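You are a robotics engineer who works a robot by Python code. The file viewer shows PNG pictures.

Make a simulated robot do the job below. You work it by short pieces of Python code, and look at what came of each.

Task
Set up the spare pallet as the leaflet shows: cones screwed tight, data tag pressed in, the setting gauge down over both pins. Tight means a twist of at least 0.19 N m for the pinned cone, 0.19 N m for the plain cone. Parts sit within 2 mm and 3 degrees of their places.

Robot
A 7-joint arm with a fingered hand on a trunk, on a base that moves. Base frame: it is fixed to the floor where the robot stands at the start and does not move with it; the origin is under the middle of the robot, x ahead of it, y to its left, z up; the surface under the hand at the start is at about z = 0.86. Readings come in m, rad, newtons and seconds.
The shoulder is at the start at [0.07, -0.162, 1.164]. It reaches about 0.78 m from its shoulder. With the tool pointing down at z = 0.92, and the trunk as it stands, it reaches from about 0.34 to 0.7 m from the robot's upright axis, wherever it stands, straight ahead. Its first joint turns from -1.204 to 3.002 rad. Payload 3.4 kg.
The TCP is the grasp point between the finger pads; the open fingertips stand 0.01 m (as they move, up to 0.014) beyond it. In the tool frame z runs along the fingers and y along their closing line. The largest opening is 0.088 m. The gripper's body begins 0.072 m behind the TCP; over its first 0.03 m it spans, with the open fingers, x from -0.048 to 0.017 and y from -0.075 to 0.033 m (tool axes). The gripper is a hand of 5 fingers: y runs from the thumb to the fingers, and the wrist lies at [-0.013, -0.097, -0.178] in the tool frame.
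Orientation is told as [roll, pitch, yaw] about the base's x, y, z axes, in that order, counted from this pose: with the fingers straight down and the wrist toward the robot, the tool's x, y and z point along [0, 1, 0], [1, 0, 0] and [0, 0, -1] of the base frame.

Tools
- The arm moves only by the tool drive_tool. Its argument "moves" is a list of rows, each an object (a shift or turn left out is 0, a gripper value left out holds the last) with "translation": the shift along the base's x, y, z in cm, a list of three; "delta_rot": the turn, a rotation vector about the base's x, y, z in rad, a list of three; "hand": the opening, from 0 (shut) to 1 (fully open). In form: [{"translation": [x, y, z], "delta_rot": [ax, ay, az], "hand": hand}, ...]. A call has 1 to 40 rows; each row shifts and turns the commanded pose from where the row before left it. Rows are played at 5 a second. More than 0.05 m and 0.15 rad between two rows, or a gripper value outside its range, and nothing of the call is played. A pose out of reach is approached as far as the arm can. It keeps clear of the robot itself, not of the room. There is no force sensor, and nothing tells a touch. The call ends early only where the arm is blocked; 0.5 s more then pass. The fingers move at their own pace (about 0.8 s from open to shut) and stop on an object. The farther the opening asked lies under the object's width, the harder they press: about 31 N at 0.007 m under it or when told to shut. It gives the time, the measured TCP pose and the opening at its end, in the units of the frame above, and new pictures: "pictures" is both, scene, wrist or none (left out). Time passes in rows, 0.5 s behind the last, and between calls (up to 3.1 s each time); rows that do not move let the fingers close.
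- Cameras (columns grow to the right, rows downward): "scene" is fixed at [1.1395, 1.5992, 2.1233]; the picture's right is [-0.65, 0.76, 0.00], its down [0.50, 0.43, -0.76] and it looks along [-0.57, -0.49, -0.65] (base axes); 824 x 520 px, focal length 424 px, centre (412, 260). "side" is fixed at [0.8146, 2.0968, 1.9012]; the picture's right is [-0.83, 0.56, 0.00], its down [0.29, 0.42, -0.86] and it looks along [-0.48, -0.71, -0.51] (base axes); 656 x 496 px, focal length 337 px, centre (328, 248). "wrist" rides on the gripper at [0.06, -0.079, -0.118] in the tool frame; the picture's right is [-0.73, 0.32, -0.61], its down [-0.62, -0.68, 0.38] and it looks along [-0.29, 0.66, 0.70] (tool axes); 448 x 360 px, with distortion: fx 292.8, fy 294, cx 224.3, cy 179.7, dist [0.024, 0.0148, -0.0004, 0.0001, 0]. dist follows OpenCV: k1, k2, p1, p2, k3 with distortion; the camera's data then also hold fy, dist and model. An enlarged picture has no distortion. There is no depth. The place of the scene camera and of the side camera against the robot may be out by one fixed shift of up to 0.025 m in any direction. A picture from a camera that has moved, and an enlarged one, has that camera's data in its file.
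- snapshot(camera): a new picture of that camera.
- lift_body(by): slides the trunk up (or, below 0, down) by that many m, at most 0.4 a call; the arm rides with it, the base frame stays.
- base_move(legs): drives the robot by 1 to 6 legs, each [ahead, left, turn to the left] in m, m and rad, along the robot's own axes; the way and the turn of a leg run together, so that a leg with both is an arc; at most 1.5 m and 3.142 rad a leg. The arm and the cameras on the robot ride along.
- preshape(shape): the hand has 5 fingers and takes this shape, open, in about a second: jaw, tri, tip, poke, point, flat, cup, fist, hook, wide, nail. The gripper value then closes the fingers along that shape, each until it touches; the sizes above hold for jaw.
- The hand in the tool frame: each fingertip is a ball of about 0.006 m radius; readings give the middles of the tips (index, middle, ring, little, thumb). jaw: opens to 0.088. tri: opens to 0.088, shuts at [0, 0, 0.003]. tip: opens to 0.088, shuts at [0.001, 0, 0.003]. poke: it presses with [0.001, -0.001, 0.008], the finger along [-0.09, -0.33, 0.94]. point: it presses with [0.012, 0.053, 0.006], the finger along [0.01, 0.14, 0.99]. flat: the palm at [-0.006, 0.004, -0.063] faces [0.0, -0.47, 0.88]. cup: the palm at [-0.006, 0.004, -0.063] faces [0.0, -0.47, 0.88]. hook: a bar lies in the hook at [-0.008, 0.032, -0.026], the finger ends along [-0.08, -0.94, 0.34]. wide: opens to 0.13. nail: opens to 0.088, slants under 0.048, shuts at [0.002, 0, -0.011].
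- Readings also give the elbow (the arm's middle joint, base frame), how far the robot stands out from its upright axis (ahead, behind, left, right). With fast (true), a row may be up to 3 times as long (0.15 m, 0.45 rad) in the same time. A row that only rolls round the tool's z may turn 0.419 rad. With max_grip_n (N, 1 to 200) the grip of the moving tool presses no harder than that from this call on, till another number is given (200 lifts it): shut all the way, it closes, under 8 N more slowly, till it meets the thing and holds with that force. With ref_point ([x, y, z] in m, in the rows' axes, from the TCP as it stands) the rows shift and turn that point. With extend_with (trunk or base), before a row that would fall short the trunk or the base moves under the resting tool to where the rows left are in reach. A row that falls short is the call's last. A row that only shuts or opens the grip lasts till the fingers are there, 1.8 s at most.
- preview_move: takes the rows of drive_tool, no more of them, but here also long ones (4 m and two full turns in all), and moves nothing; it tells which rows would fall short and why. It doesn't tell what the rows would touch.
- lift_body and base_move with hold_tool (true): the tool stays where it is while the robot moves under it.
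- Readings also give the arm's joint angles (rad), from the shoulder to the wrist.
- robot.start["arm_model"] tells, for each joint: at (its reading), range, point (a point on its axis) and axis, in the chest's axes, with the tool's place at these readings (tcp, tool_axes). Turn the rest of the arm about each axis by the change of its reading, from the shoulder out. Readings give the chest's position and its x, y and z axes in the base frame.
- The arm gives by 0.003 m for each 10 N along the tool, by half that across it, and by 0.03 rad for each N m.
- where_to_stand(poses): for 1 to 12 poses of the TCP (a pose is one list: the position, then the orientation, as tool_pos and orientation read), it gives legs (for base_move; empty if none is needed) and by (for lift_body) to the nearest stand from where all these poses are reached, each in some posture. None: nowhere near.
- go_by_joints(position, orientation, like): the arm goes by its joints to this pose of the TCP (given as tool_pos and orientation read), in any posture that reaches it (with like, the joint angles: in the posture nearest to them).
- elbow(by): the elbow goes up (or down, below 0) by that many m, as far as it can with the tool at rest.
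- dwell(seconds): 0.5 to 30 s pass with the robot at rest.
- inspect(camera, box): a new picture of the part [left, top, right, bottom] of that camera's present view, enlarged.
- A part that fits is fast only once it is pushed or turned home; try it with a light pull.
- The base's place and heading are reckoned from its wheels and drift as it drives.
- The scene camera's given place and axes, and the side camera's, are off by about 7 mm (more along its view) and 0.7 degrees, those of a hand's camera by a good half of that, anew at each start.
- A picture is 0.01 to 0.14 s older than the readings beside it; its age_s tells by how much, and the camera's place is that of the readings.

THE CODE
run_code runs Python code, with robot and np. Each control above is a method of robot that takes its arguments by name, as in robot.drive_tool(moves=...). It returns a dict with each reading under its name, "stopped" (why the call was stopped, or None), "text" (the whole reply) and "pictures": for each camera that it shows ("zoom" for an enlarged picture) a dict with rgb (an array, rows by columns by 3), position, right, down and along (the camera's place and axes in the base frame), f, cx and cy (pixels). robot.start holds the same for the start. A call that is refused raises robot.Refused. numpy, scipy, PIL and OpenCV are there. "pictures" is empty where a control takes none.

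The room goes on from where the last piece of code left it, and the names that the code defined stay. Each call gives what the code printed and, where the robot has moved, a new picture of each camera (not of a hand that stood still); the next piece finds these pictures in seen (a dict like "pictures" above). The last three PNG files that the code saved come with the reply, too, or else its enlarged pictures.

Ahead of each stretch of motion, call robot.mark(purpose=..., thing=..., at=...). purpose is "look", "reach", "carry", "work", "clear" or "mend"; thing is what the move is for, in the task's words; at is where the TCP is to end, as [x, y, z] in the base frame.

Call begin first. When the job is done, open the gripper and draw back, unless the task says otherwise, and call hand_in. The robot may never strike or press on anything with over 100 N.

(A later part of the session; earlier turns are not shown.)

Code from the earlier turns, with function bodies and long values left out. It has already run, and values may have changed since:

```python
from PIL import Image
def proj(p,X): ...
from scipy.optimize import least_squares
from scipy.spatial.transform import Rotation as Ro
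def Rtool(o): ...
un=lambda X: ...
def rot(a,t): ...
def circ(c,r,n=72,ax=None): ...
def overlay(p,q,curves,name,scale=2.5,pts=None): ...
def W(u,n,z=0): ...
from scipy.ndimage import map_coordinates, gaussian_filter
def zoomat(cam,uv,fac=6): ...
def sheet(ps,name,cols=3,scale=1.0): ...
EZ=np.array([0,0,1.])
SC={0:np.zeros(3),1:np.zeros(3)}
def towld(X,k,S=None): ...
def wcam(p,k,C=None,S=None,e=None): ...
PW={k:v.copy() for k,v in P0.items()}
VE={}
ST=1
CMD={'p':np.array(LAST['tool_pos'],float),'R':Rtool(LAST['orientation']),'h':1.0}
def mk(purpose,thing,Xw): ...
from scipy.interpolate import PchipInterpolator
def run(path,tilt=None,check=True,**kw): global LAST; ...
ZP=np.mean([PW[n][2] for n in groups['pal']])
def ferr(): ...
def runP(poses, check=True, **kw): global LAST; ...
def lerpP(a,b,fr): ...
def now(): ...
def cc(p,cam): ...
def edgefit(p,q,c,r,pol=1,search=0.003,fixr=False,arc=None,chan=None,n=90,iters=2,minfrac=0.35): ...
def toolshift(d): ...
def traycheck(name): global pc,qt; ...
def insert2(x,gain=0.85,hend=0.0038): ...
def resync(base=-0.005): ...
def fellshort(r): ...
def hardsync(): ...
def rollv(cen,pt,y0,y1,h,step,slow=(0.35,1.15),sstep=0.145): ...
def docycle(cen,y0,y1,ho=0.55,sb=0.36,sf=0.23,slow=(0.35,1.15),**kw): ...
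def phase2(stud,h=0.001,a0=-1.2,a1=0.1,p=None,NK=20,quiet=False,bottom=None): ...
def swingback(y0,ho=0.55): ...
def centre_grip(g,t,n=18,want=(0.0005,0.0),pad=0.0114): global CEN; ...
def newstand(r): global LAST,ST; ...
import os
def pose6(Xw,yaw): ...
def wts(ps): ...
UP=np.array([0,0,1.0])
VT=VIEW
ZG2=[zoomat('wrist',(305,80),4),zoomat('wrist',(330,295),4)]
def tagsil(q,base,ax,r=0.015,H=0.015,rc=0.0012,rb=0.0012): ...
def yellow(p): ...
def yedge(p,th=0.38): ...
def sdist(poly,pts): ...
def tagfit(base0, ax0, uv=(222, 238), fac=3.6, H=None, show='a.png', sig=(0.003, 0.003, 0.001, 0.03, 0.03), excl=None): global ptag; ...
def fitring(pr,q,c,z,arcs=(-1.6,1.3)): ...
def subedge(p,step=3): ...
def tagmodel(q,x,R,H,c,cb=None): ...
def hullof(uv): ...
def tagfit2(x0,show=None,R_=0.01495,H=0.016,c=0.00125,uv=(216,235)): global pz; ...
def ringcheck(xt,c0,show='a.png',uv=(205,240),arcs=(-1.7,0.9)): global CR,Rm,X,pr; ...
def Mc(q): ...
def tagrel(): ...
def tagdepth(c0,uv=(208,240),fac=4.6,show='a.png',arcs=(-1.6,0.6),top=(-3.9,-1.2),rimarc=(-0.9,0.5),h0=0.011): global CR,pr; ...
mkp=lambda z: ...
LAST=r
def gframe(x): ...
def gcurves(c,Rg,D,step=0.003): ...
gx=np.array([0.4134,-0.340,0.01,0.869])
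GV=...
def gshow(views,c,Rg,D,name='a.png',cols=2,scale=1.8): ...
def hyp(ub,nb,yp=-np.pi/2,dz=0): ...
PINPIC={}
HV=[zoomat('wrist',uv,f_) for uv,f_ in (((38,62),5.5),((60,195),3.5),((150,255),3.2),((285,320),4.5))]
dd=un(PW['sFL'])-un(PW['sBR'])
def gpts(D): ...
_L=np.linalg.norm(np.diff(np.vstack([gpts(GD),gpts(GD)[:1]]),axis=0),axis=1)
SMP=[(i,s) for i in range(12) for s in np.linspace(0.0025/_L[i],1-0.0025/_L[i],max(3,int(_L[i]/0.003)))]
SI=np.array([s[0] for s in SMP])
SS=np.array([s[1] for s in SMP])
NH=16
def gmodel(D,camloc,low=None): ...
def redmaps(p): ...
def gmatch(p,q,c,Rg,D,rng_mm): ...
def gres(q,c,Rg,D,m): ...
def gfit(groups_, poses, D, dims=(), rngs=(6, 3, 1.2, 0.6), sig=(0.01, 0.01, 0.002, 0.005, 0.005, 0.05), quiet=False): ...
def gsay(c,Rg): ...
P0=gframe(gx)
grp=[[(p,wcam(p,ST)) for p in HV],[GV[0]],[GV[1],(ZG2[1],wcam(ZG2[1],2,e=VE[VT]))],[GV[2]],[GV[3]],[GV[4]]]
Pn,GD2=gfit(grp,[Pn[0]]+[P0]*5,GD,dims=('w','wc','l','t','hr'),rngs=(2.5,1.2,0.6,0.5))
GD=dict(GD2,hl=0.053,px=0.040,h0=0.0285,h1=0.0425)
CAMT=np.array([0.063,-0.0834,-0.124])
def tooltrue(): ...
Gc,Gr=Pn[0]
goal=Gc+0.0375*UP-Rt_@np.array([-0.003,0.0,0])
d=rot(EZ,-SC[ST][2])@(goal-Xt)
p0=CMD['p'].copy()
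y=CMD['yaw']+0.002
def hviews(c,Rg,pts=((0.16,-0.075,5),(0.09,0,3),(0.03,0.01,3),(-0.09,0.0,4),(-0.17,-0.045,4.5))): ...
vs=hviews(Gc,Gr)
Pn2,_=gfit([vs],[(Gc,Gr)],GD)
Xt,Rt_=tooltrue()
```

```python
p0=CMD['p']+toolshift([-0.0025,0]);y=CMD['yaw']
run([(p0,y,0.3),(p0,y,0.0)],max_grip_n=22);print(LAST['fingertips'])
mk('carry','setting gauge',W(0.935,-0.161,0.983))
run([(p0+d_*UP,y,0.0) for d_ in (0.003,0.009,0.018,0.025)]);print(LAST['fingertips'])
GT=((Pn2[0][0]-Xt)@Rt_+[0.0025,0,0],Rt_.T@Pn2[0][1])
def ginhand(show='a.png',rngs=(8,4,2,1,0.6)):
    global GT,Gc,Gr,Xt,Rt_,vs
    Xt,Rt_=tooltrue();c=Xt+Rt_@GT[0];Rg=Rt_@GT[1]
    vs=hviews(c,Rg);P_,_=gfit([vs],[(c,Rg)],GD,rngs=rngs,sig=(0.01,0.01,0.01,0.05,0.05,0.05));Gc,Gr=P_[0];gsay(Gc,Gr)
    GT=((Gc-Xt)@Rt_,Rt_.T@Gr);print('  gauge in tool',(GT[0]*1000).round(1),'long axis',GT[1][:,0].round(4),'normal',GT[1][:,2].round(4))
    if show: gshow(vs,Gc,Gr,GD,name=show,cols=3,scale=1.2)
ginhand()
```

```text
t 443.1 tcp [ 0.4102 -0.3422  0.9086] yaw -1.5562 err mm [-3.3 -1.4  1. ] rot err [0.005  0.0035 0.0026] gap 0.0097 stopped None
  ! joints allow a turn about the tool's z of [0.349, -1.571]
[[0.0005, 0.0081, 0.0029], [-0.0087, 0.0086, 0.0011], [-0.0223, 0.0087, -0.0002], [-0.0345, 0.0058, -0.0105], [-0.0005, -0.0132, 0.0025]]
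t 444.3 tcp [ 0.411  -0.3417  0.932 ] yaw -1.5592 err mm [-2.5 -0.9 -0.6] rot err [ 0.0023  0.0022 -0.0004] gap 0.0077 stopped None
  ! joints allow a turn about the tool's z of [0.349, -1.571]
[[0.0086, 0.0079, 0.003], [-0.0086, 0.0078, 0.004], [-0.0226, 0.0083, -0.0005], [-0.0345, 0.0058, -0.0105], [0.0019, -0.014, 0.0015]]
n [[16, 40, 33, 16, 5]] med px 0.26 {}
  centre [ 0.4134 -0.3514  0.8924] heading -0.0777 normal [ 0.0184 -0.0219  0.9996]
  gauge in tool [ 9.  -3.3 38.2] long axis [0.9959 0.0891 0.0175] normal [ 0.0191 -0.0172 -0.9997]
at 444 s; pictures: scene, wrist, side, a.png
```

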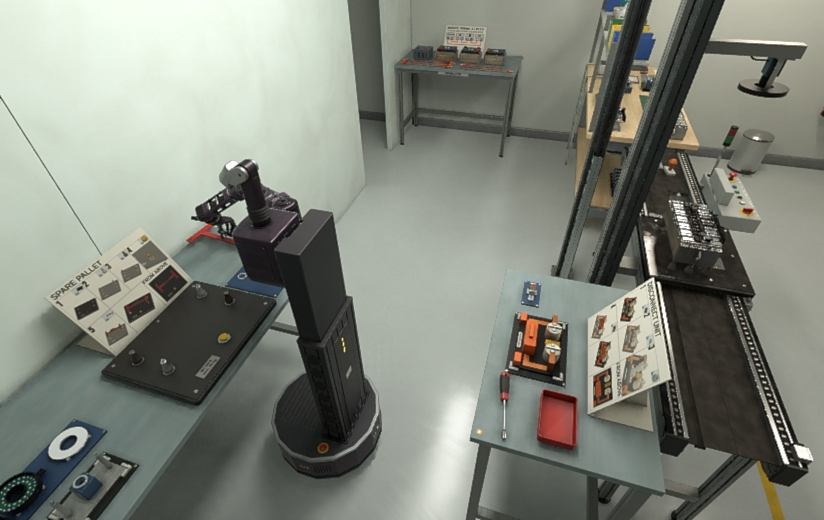

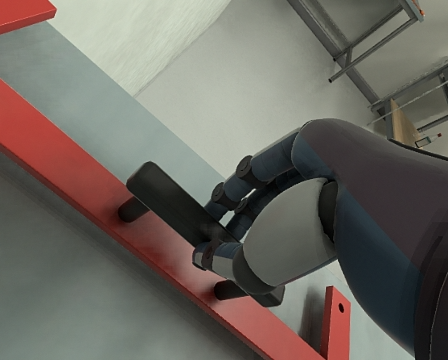

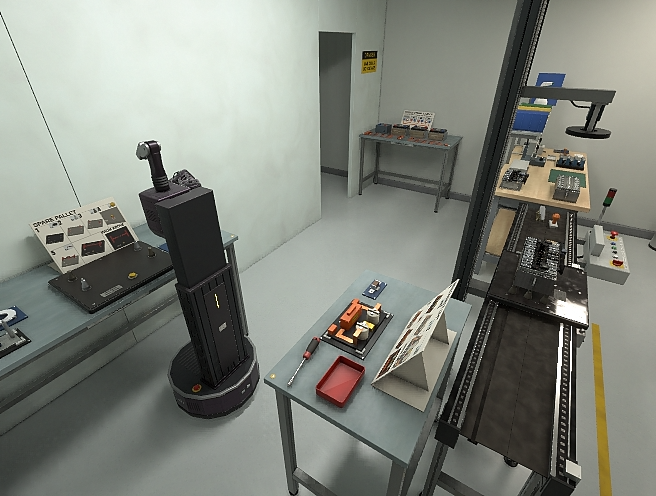

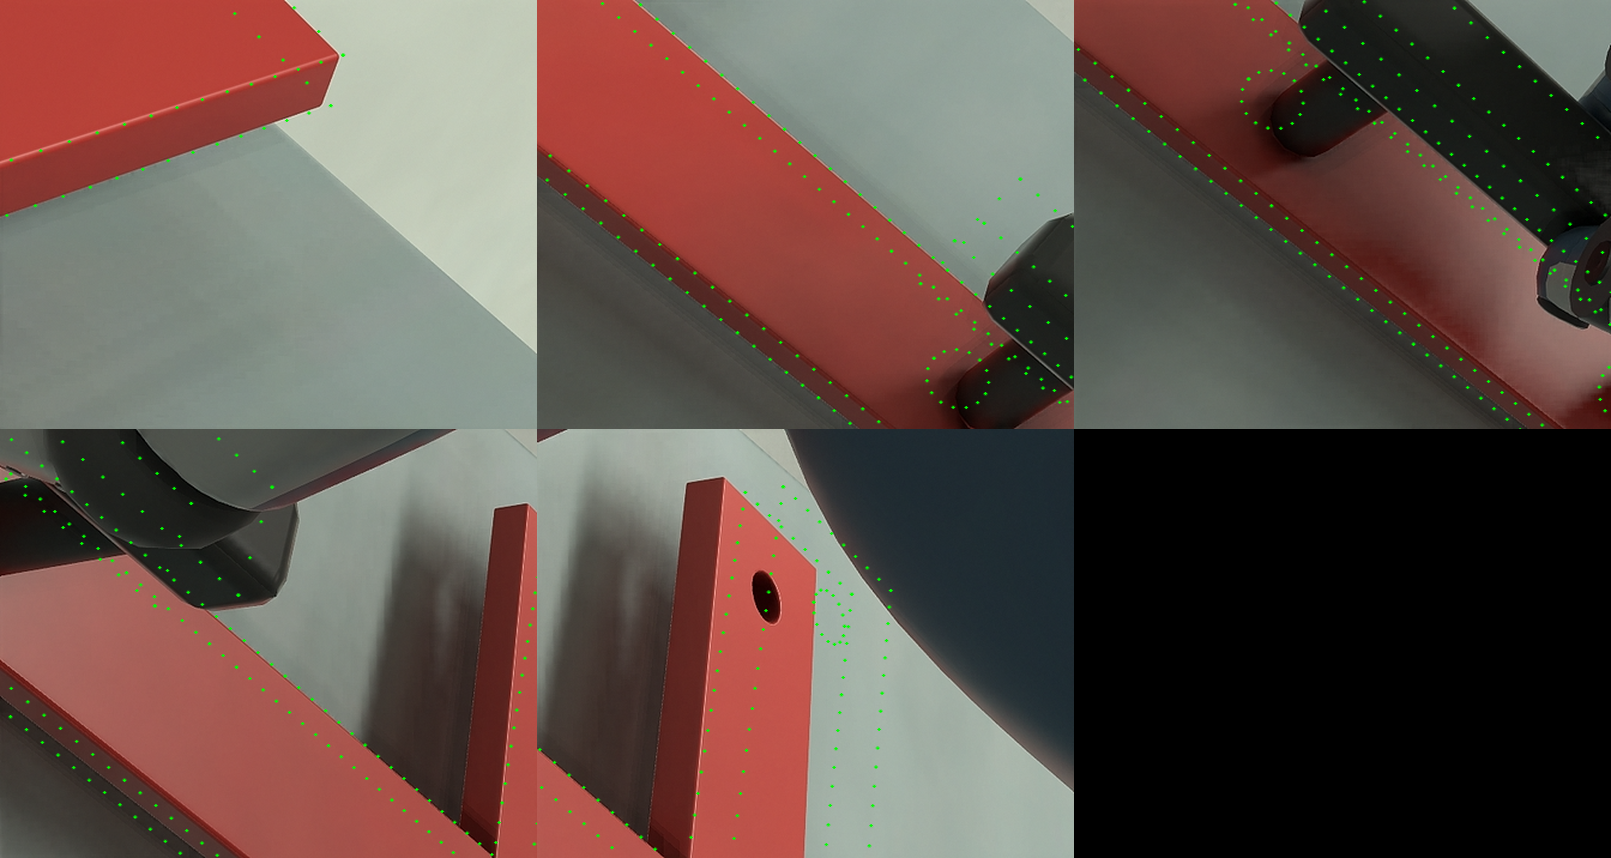

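```python
def pnp(cor,c,Rg):
    def f(x):
        R_=Ro.from_rotvec(x[3:]).as_matrix()@Rg;return np.concatenate([proj(q,c+x[:3]+R_@np.array(P))[0]-uv for q,P,uv in cor])
    s=least_squares(f,np.zeros(6),x_scale=0.01);print('pnp res',np.abs(s.fun).max().round(1));return c+s.x[:3],Ro.from_rotvec(s.x[3:]).as_matrix()@Rg
a_,w_,l_,t_,b_=GD['a'],GD['w'],GD['l'],GD['t'],GD['b']
cor=[(vs[0][1],(a_-w_,-l_,0),np.array([339,56])/1.2),(vs[0][1],(a_-w_,-l_,-t_),np.array([321,106])/1.2),
     (vs[4][1],(-a_,-b_,0),np.array([229,168])/1.2),(vs[4][1],(-a_+w_,-l_,0),np.array([187,49])/1.2),(vs[4][1],(-a_-w_,-l_,0),np.array([279,141])/1.2),
     (vs[2][1],(0.04,0,0),np.array([228,127])/1.2)]
c_,R_=pnp(cor,Gc,Gr);GT=((c_-Xt)@Rt_,Rt_.T@R_);ginhand(rngs=(3,1.5,0.8,0.6))
print('lowest corner',min((Gc+Gr@np.r_[p_,-t_])[2] for p_ in gpts(GD)),'rearmost n',min(un(Gc+Gr@np.r_[p_,0])[1] for p_ in gpts(GD)))
```

```text
pnp res 1.3
n [[16, 41, 33, 19, 53]] med px 0.09 {}
  centre [ 0.4128 -0.3452  0.8915] heading -0.0410 normal [-0.0298  0.0421  0.9987]
  gauge in tool [ 2.8 -2.8 39.1] long axis [ 0.9977  0.0526 -0.0438] normal [-0.0454  0.0303 -0.9985]
lowest corner 0.8738131947992207 rearmost n -0.5357
at 444 s; pictures: a.png
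```

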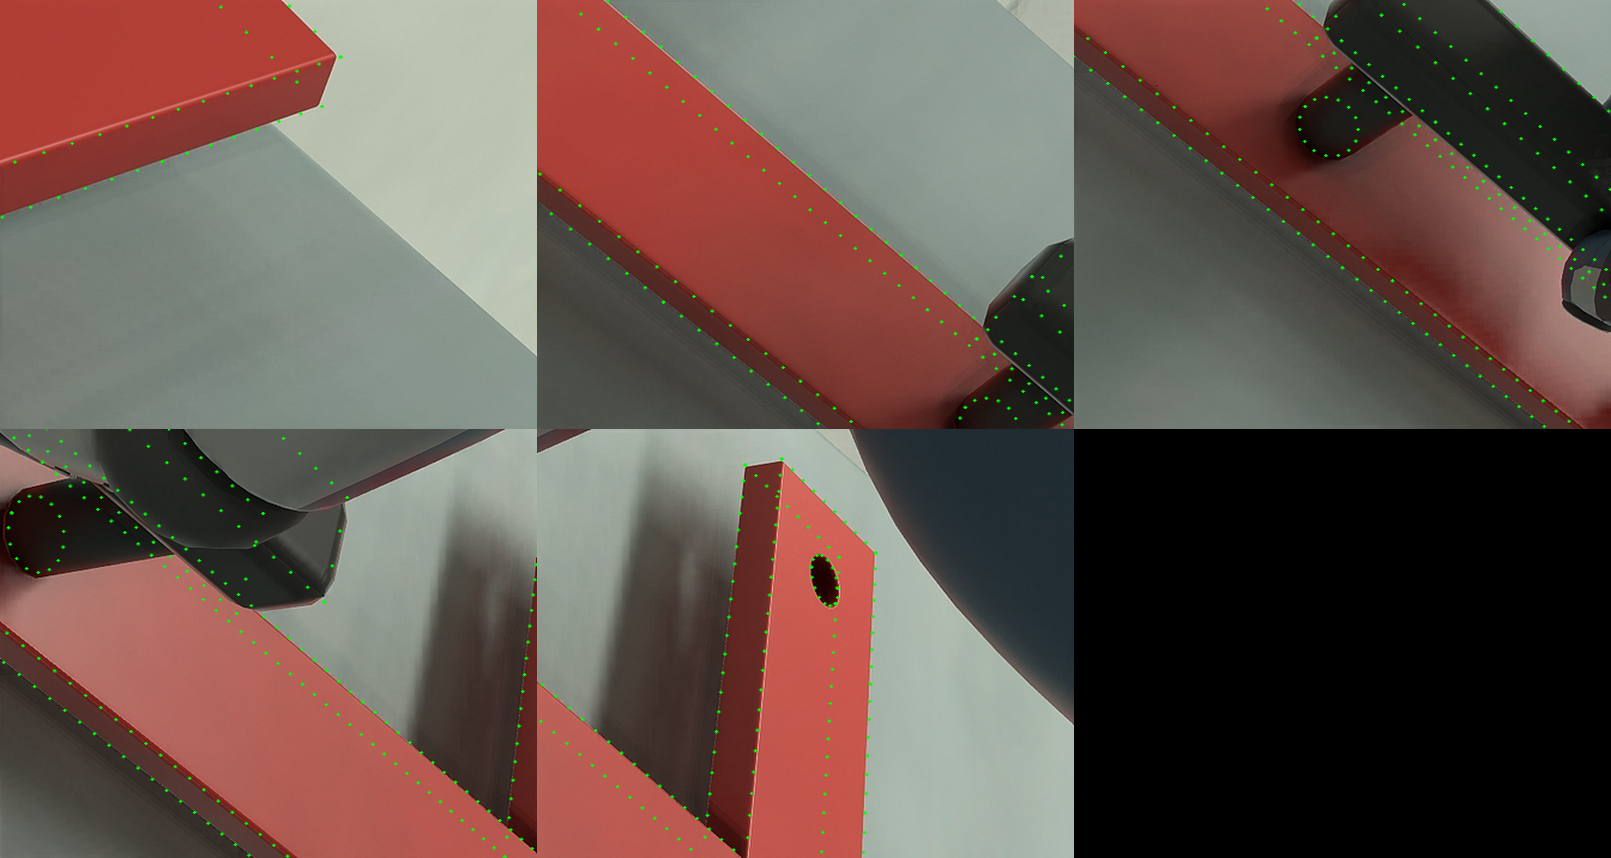

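```python
PC=(PW['sFL']+PW['sBR'])/2;dg=un(PW['sFL']-PW['sBR']);HG=np.arctan2(dg[0],-dg[1])-np.arctan2(GD['b'],GD['a']);print('target',un(PC),HG)
def gpose(u,n,z,hd): return gframe([u,n,hd,z])
def g2cmd(c,Rg):
    # commanded pose that puts the gauge at (c,Rg), from the present true and commanded poses
    S=rot(EZ,-SC[ST][2]);dR=Rg@Gr.T;Xn=c+dR@(Xt-Gc)
    return (CMD['p']+S@(Xn-Xt),S@dR@S.T@CMD['R'],0.0)
def gpath(keys,v=0.03,w=0.085,level=4):
    ex=un(Gr[:,0]);h0=np.arctan2(ex[0],-ex[1]);K=np.array([np.r_[un(Gc),h0]]+keys);K[0,:3]=un(Gc)
    d=np.maximum(np.linalg.norm(np.diff(K[:,:3],axis=0),axis=1)/v,np.abs(np.diff(K[:,3]))/w);s=np.r_[0,np.cumsum(d)]
    F=PchipInterpolator(s,K);tt=np.linspace(0,s[-1],800);Q=F(tt);L=np.r_[0,np.cumsum(np.maximum(np.linalg.norm(np.diff(Q[:,:3],axis=0),axis=1)/v,np.abs(np.diff(Q[:,3]))/w)+1e-9)]
    n=int(np.ceil(L[-1]));wt=np.r_[0.3,0.65,np.ones(max(0,n-2)),0.75,0.45,0.18];Q=F(np.interp(np.cumsum(wt)/wt.sum()*L[-1],L,tt))
    tl=Ro.from_matrix(gpose(0,0,0,h0)[1].T@Gr).as_rotvec();out=[]
    for i,q_ in enumerate(Q):
        c,Rg=gpose(*q_);out.append((c,Rg@Ro.from_rotvec(tl*max(0,1-(i+1)/level)).as_matrix()))
    return out
pc_=un(PC)
GP=gpath([[0.416,-0.325,0.925,0.02],[0.44,-0.275,0.965,0.36],[0.52,-0.215,0.988,0.98],[0.70,-0.178,0.99,1.47],[0.88,-0.163,0.986,HG],[pc_[0],pc_[1],0.972,HG]],v=0.032,w=0.095)
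for c,Rg in GP:
    P=np.array([un(c+Rg@np.r_[p_,-GD['t']]) for p_ in gpts(GD)]);m=P[:,0]>0.66
    lf=(P[m,1]+0.344+(P[m,2]-0.866)*0.564).min()*0.87 if m.any() else 9
    print(un(c).round(3),'wall %.3f leaflet %.3f low %.3f umax %.3f'%(P[:,1].min()+0.55,lf,P[:,2].min(),P[:,0].max()))
poses=[g2cmd(*g_) for g_ in GP];print(len(poses));runP(poses,check='only')
```

```text
target [ 0.9349 -0.1614  0.8891] 1.5732543979899725
[ 0.413 -0.341  0.9  ] wall 0.019 leaflet 9.000 low 0.885 umax 0.501
[ 0.415 -0.33   0.918] wall 0.032 leaflet 9.000 low 0.905 umax 0.497
[ 0.42  -0.312  0.938] wall 0.044 leaflet 9.000 low 0.928 umax 0.517
[ 0.426 -0.298  0.95 ] wall 0.053 leaflet 9.000 low 0.943 umax 0.540
[ 0.433 -0.286  0.959] wall 0.062 leaflet 9.000 low 0.952 umax 0.562
[ 0.441 -0.274  0.965] wall 0.071 leaflet 9.000 low 0.958 umax 0.584
[ 0.449 -0.264  0.971] wall 0.082 leaflet 9.000 low 0.963 umax 0.606
[ 0.459 -0.254  0.975] wall 0.094 leaflet 9.000 low 0.968 umax 0.627
[ 0.469 -0.244  0.98 ] wall 0.107 leaflet 9.000 low 0.972 umax 0.647
[ 0.481 -0.236  0.983] wall 0.121 leaflet 0.076 low 0.976 umax 0.668
[ 0.494 -0.227  0.986] wall 0.136 leaflet 0.100 low 0.978 umax 0.688
[ 0.51  -0.219  0.988] wall 0.153 leaflet 0.124 low 0.980 umax 0.709
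[ 0.529 -0.212  0.988] wall 0.171 leaflet 0.110 low 0.981 umax 0.732
[ 0.552 -0.204  0.989] wall 0.190 leaflet 0.042 low 0.981 umax 0.757
[ 0.58  -0.198  0.989] wall 0.209 leaflet 0.060 low 0.982 umax 0.785
[ 0.611 -0.192  0.99 ] wall 0.229 leaflet 0.077 low 0.982 umax 0.814
[ 0.642 -0.186  0.99 ] wall 0.247 leaflet 0.093 low 0.982 umax 0.842
[ 0.673 -0.182  0.99 ] wall 0.262 leaflet 0.106 low 0.983 umax 0.870
[ 0.705 -0.177  0.99 ] wall 0.273 leaflet 0.116 low 0.983 umax 0.899
[ 0.736 -0.174  0.99 ] wall 0.282 leaflet 0.123 low 0.982 umax 0.929
[ 0.768 -0.171  0.99 ] wall 0.289 leaflet 0.129 low 0.982 umax 0.958
[ 0.799 -0.168  0.989] wall 0.296 leaflet 0.135 low 0.981 umax 0.988
[ 0.83  -0.166  0.988] wall 0.301 leaflet 0.139 low 0.981 umax 1.018
[ 0.862 -0.164  0.987] wall 0.304 leaflet 0.141 low 0.979 umax 1.049
[ 0.893 -0.162  0.984] wall 0.305 leaflet 0.141 low 0.977 umax 1.081
[ 0.916 -0.162  0.978] wall 0.306 leaflet 0.138 low 0.971 umax 1.104
[ 0.93  -0.162  0.974] wall 0.306 leaflet 0.136 low 0.966 umax 1.117
[ 0.935 -0.161  0.972] wall 0.306 leaflet 0.136 low 0.965 umax 1.123
28
at 444 s; pictures: scene, wrist, side
```

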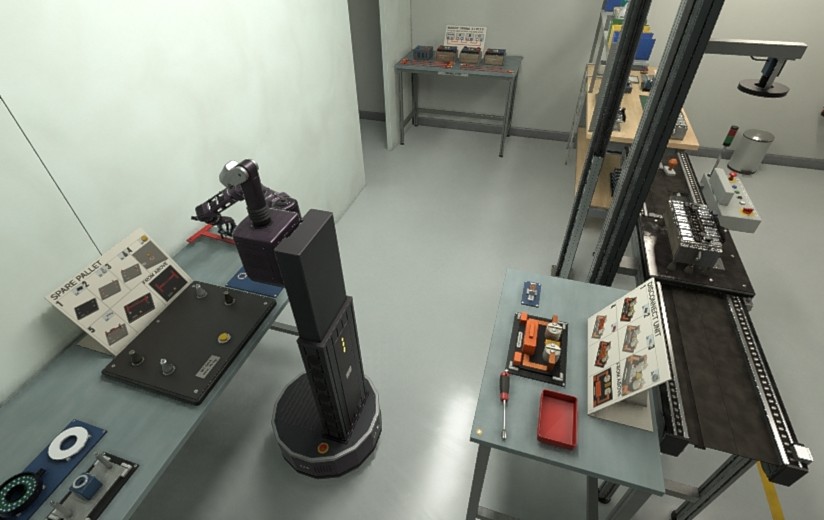

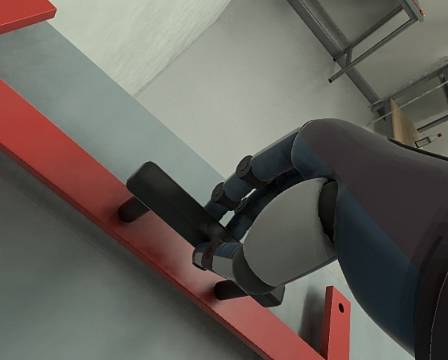

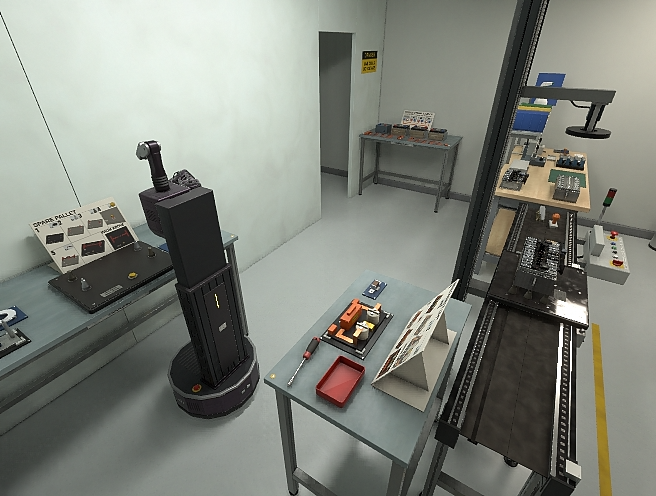

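```python
GP=gpath([[0.416,-0.325,0.925,0.02],[0.44,-0.272,0.968,0.36],[0.52,-0.21,0.995,0.98],[0.70,-0.175,1.0,1.47],[0.88,-0.163,0.996,HG],[pc_[0],pc_[1],0.982,HG]],v=0.032,w=0.095)
runP([g2cmd(*g_) for g_ in GP])
ginhand()
```

```text
t 450.9 tcp [ 0.9366 -0.1628  1.0232] yaw 0.0528 err mm [-0.9 -1.6 -0.1] rot err [ 0.0009 -0.0012 -0.0027] gap 0.0075 stopped None
  ! joints allow a turn about the tool's z of [0.175, -1.222]
  tips [[3.9, 8.6, 4.4], [-9.2, 9.4, 3.3], [0.7, -14.4, 1.7]] q [1.808, -0.241, -1.981, 1.81, 1.082, -1.41, 2.119]
n [[21, 43, 39, 42, 67]] med px 0.17 {}
  centre [ 0.9326 -0.1622  0.9809] heading 1.5313 normal [ 0.007  -0.0181  0.9998]
  gauge in tool [ 0.3 -3.2 40.1] long axis [ 0.9953  0.0919 -0.0304] normal [-0.0349  0.0475 -0.9983]
at 451 s; pictures: scene, wrist, side, a.png
```

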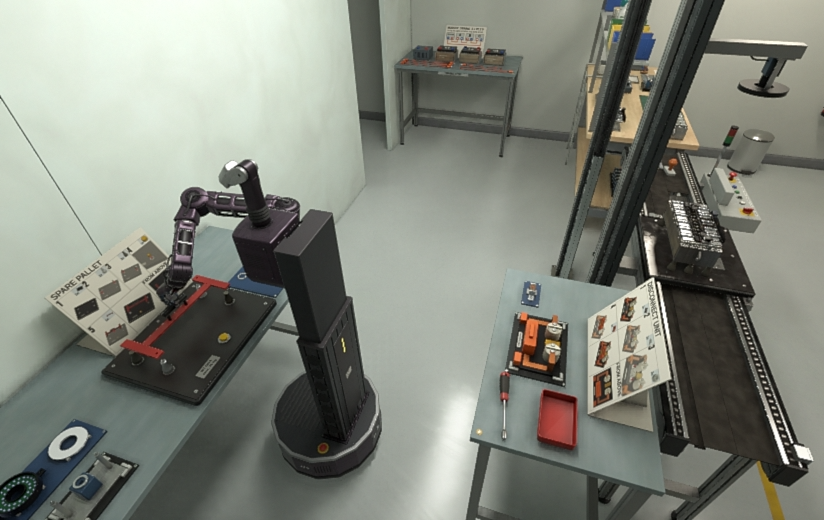

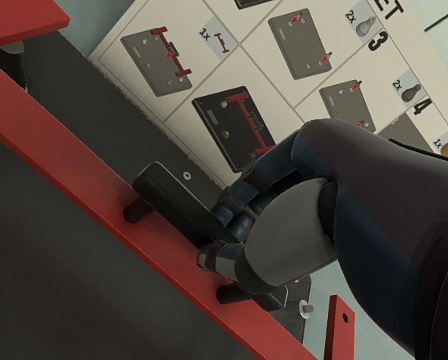

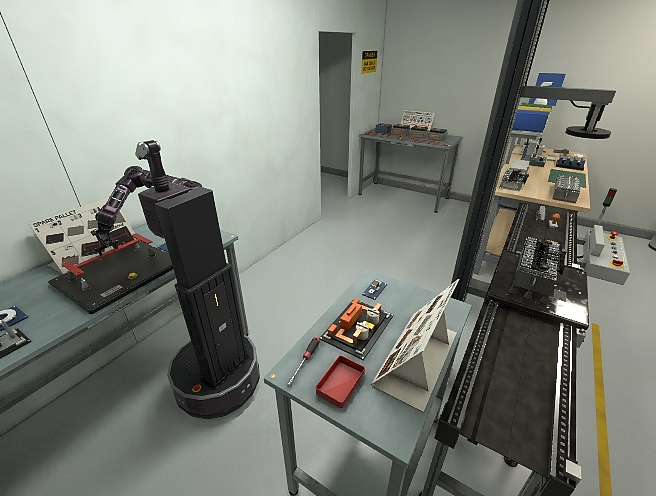

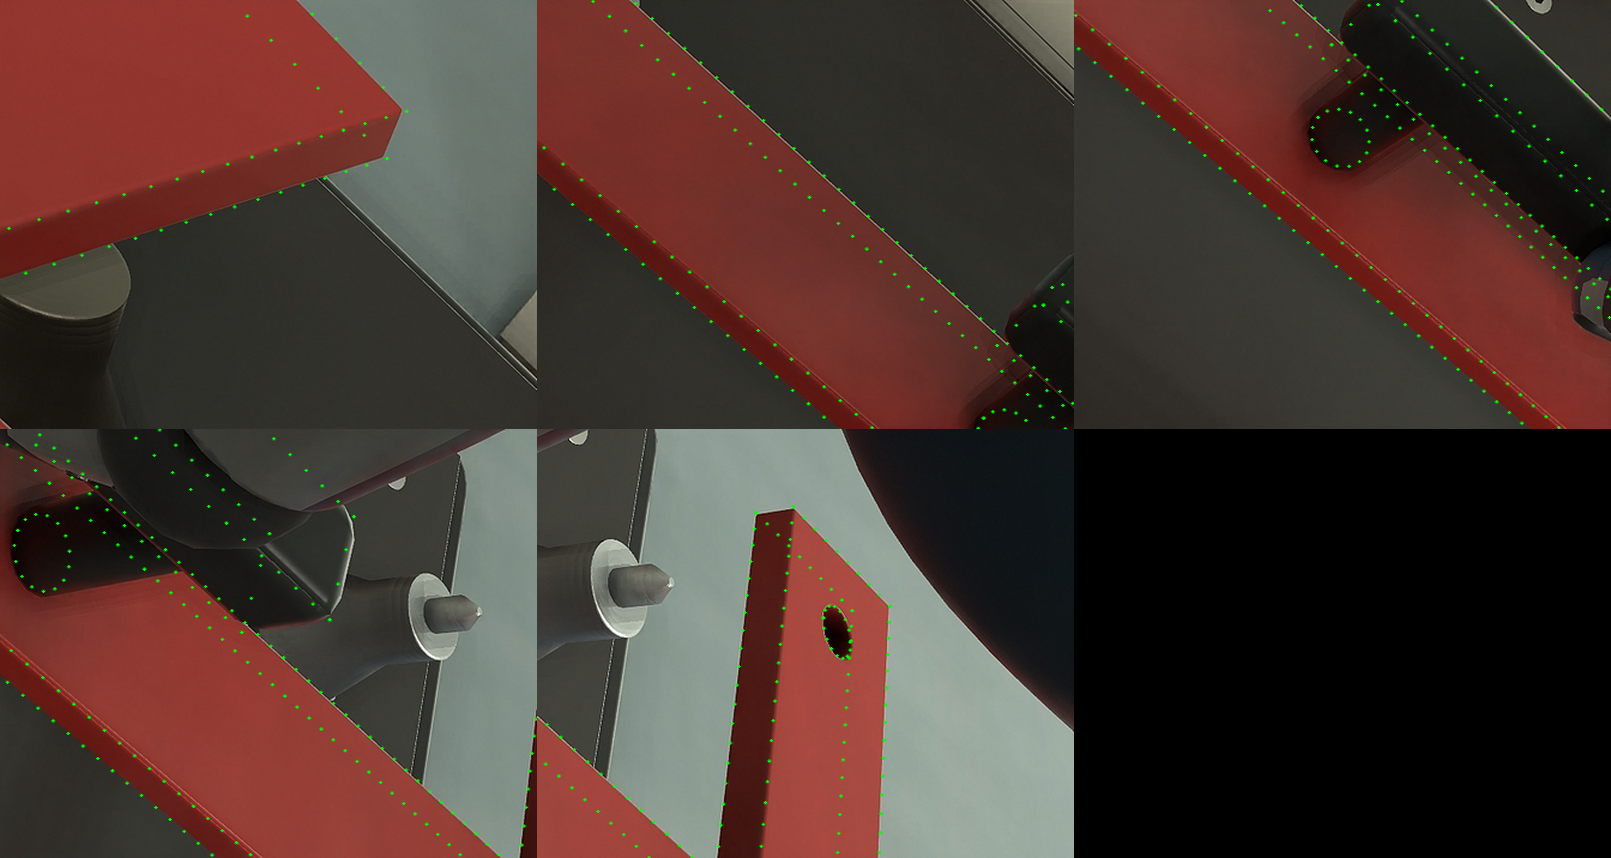

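```python
print('elbow',un(towld(np.array(LAST['elbow']),ST)))
HS=0.049
# local check of the fixed cameras on the cone tops
LOC={}
for cam in ('scene','side'):
    for nme in ('sFL','sBR','sFR','sBL'):
        p=PINPIC[cam,nme];q=cc(p,cam);f=edgefit(p,q,PW[nme]+HS*UP,0.0088,pol=0,search=0.0016,fixr=True,iters=3)
        LOC[cam,nme]=f['c']-PW[nme]-HS*UP;print(cam,nme,(1000*un(LOC[cam,nme])).round(2),round(f['inl'],2))
def fixviews(c,Rg):
    out=[]
    for cam in ('scene','side'):
        qf=cc(robot.snapshot(camera=cam)['pictures'][cam],cam)
        for sx,ns in ((1,('sFL','sBL')),(-1,('sBR','sFR'))):
            p=zoomat(cam,proj(qf,c+Rg@np.array([sx*0.165,0,-0.01]))[0],11 if cam=='scene' else 13);q=cc(p,cam)
            q['position']=q['position']-(LOC[cam,ns[0]]+LOC[cam,ns[1]])/2;out.append((p,q))
    return out
def holes(c,Rg,lab=''):
    print(lab,'hole(bottom) - pin tip:',[ (n_,(1000*un(c+Rg@np.array([s*GD['a'],s*GD['b'],-GD['t']])-PW[n_]-0.061*UP)).round(1).tolist()) for s,n_ in ((1,'sFL'),(-1,'sBR'))])
fv=fixviews(Gc,Gr);Pf,_=gfit([fv],[(Gc,Gr)],GD,rngs=(4,2,1.2),sig=(0.01,0.01,0.01,0.05,0.05,0.05));gsay(*Pf[0]);holes(*Pf[0],'fixed');holes(Gc,Gr,'wrist raw')
gshow(fv,*Pf[0],GD,cols=2,scale=1.7)
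```

```text
elbow [ 0.7029 -0.1236  1.3222]
scene sFL [ 0.2 -0.1  0. ] 0.72
scene sBR [0.1 0.  0. ] 0.61
scene sFR [ 0.1 -0.4  0. ] 0.68
scene sBL [0.  0.1 0. ] 0.74
side sFL [0.4 1.3 0. ] 0.48
side sBR [0.7 1.6 0. ] 0.31
side sFR [0.2 0.1 0. ] 0.49
side sBL [0.5 2.3 0. ] 0.48
n [[177, 205, 158, 172]] med px 0.34 {}
  centre [ 0.9326 -0.1594  0.9817] heading 1.5312 normal [ 0.0052 -0.0125  0.9999]
fixed hole(bottom) - pin tip: [('sFL', [0.3, -5.2, 24.0]), ('sBR', [-5.0, 9.5, 24.4])]
wrist raw hole(bottom) - pin tip: [('sFL', [0.2, -8.0, 23.2]), ('sBR', [-5.1, 6.7, 23.6])]
at 451 s; pictures: a.png
```

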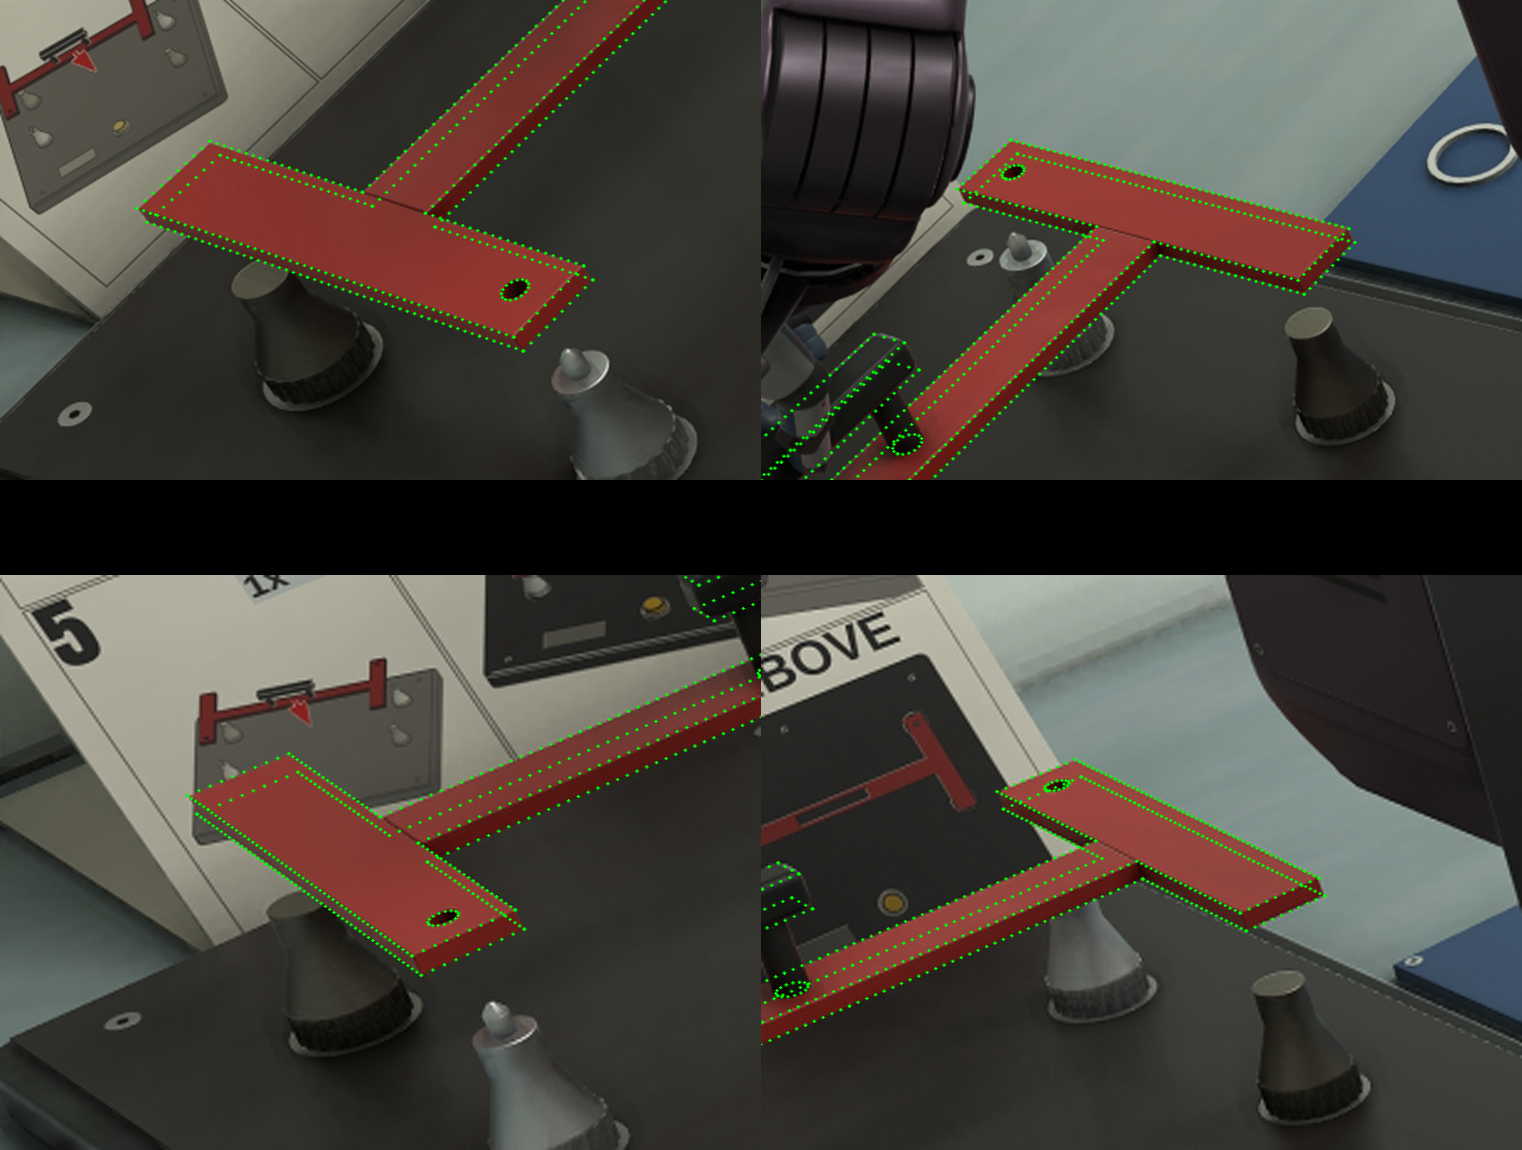

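```python
for n_ in ('sFL','sBR','sFR','sBL'): LOC['side',n_]=np.array([0.,0,0])
def wristfix(show='b.png',feats=(('sBR',HS,0.0087,None),('sBL',HS,0.0087,None),('c5',0,0.0051,None))):
    qf=wcam(robot.snapshot(camera='wrist')['pictures']['wrist'],ST);ob=[];ims=[]
    for n_,h_,r_,arc in feats:
        P=PW[n_]+h_*UP;p=zoomat('wrist',proj(qf,P)[0],6);q=wcam(p,ST)
        f=edgefit(p,q,P+WOFF,r_,pol=1,search=0.002,fixr=True,iters=3,minfrac=0.25)
        if f is None: continue
        print('   ',n_,(1000*un(f['c']-P)).round(2)[:2],'inl',round(f['inl'],2))
        if f['inl']>0.3: ob.append((q,P,f['uv']))
        overlay(p,q,[circ(f['c'],r_,36)],'_t.png',1.2);ims.append(np.array(Image.open('_t.png')))
    os.remove('_t.png')
    if show: sheet(ims,show,3)
    o_=qf['position']
    def T(x,P): return o_+x[:3]+Ro.from_rotvec(x[3:]).as_matrix()@(P-o_)     # view frame -> world
    def Ti(x,P): return o_+Ro.from_rotvec(x[3:]).as_matrix().T@(P-o_-x[:3])
    s=least_squares(lambda x:np.concatenate([(proj(q,Ti(x,P))[0]-uv)/1.0 for q,P,uv in ob]+[x[:3]/0.003,x[3:]/0.002]),np.zeros(6),x_scale=0.001)
    print('    view error',(1000*un(s.x[:3])).round(1),(1000*s.x[3:]).round(1),'res',np.abs(s.fun[:-6]).max().round(1))
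    return T(s.x,Gc),Ro.from_rotvec(s.x[3:]).as_matrix()@Gr
WOFF=W(0,-0.0015,0)-W(0,0,0)
Gw=wristfix();gsay(*Gw);holes(*Gw,'wrist')
fv=fixviews(Gc,Gr);Pf,_=gfit([fv],[(Gc,Gr)],GD,rngs=(4,2,1.2),sig=(0.01,0.01,0.01,0.05,0.05,0.05));gsay(*Pf[0]);holes(*Pf[0],'fixed')
```

```text
sBR [ 0.7 -2.3] inl 0.81
    sBL [-0.2 -2.1] inl 0.44
    c5 [ 0.3 -1.9] inl 1.0
    view error [-0.1  2.7  0.5] [-0.5 -0.4 -0.3] res 0.4
  centre [ 0.9325 -0.1596  0.9814] heading 1.5310 normal [ 0.0069 -0.0175  0.9998]
wrist hole(bottom) - pin tip: [('sFL', [0.1, -5.4, 23.7]), ('sBR', [-5.2, 9.3, 24.1])]
n [[182, 203, 155, 173]] med px 0.44 {}
  centre [ 0.9319 -0.1608  0.9803] heading 1.5306 normal [ 0.0069 -0.0125  0.9999]
fixed hole(bottom) - pin tip: [('sFL', [-0.4, -6.8, 22.3]), ('sBR', [-5.8, 8.1, 23.2])]
at 451 s; pictures: b.png
```

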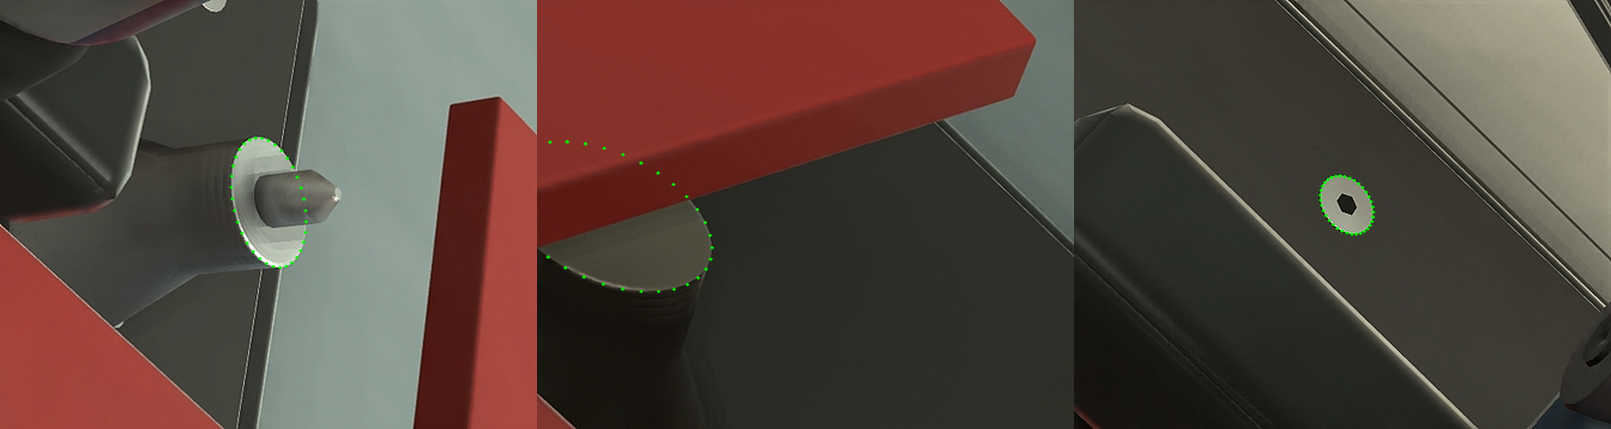

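```python
def gmove(Gw,clear,fr,gain=1.0):
    ct,Rt=gpose(pc_[0],pc_[1],ZP+0.061+GD['t']+clear,HG);S=rot(EZ,-SC[ST][2])
    dR=Ro.from_rotvec(Ro.from_matrix(Rt@Gw[1].T).as_rotvec()*gain).as_matrix();dc=(ct-Gw[0])*[gain,gain,1]
    dX=dc+dR@(Xt-Gc)-(Xt-Gc)
    return (CMD['p']+S@dX,S@dR@S.T@CMD['R'],0.0)
t1=gmove(Gw,0.004,None);n0=now()
ps_=lerpP(n0,t1,[0.2,0.55,0.85,1.0,1.0]);zf=[0.12,0.4,0.7,0.9,1.0]
ps_=[(np.r_[p_[0][:2],n0[0][2]+(t1[0][2]-n0[0][2])*f_],p_[1],0.0) for p_,f_ in zip(ps_,zf)]
runP(ps_)
ginhand(rngs=(4,2,1,0.6));Gw=wristfix();gsay(*Gw);holes(*Gw,'wrist')
```

```text
t 452.4 tcp [ 0.9369 -0.1636  1.0023] yaw 0.0908 err mm [-2.8 -1.3 -1.1] rot err [ 0.0009 -0.0013 -0.0067] gap 0.0074 stopped None
  ! joints allow a turn about the tool's z of [0.349, -1.396]
  tips [[3.9, 8.6, 4.4], [-9.2, 9.4, 3.3], [0.7, -14.4, 1.7]] q [1.759, -0.243, -2.011, 1.812, 1.0, -1.401, 2.119]
n [[13, 45, 37, 37, 64]] med px 0.17 {}
  centre [ 0.9352 -0.1626  0.9633] heading 1.5678 normal [ 3.3e-03 -1.0e-04  1.0e+00]
  gauge in tool [-0.1 -3.  39.9] long axis [ 0.9953  0.0934 -0.0272] normal [-0.0317  0.0474 -0.9984]
    sBR [-1.1 -2.9] inl 0.62
    sBL [ 2.1 -3.2] inl 0.17
    c5 [ 0.7 -3.1] inl 1.0
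    view error [-1.   1.3 -1.6] [ 0.2  0.1 -0.2] res 0.0
  centre [ 0.9342 -0.1612  0.9617] heading 1.5676 normal [ 3.3e-03 -3.0e-04  1.0e+00]
wrist hole(bottom) - pin tip: [('sFL', [-0.5, -0.8, 3.6]), ('sBR', [-1.1, 1.2, 4.8])]
at 452 s; pictures: scene, wrist, side, a.png, b.png
```

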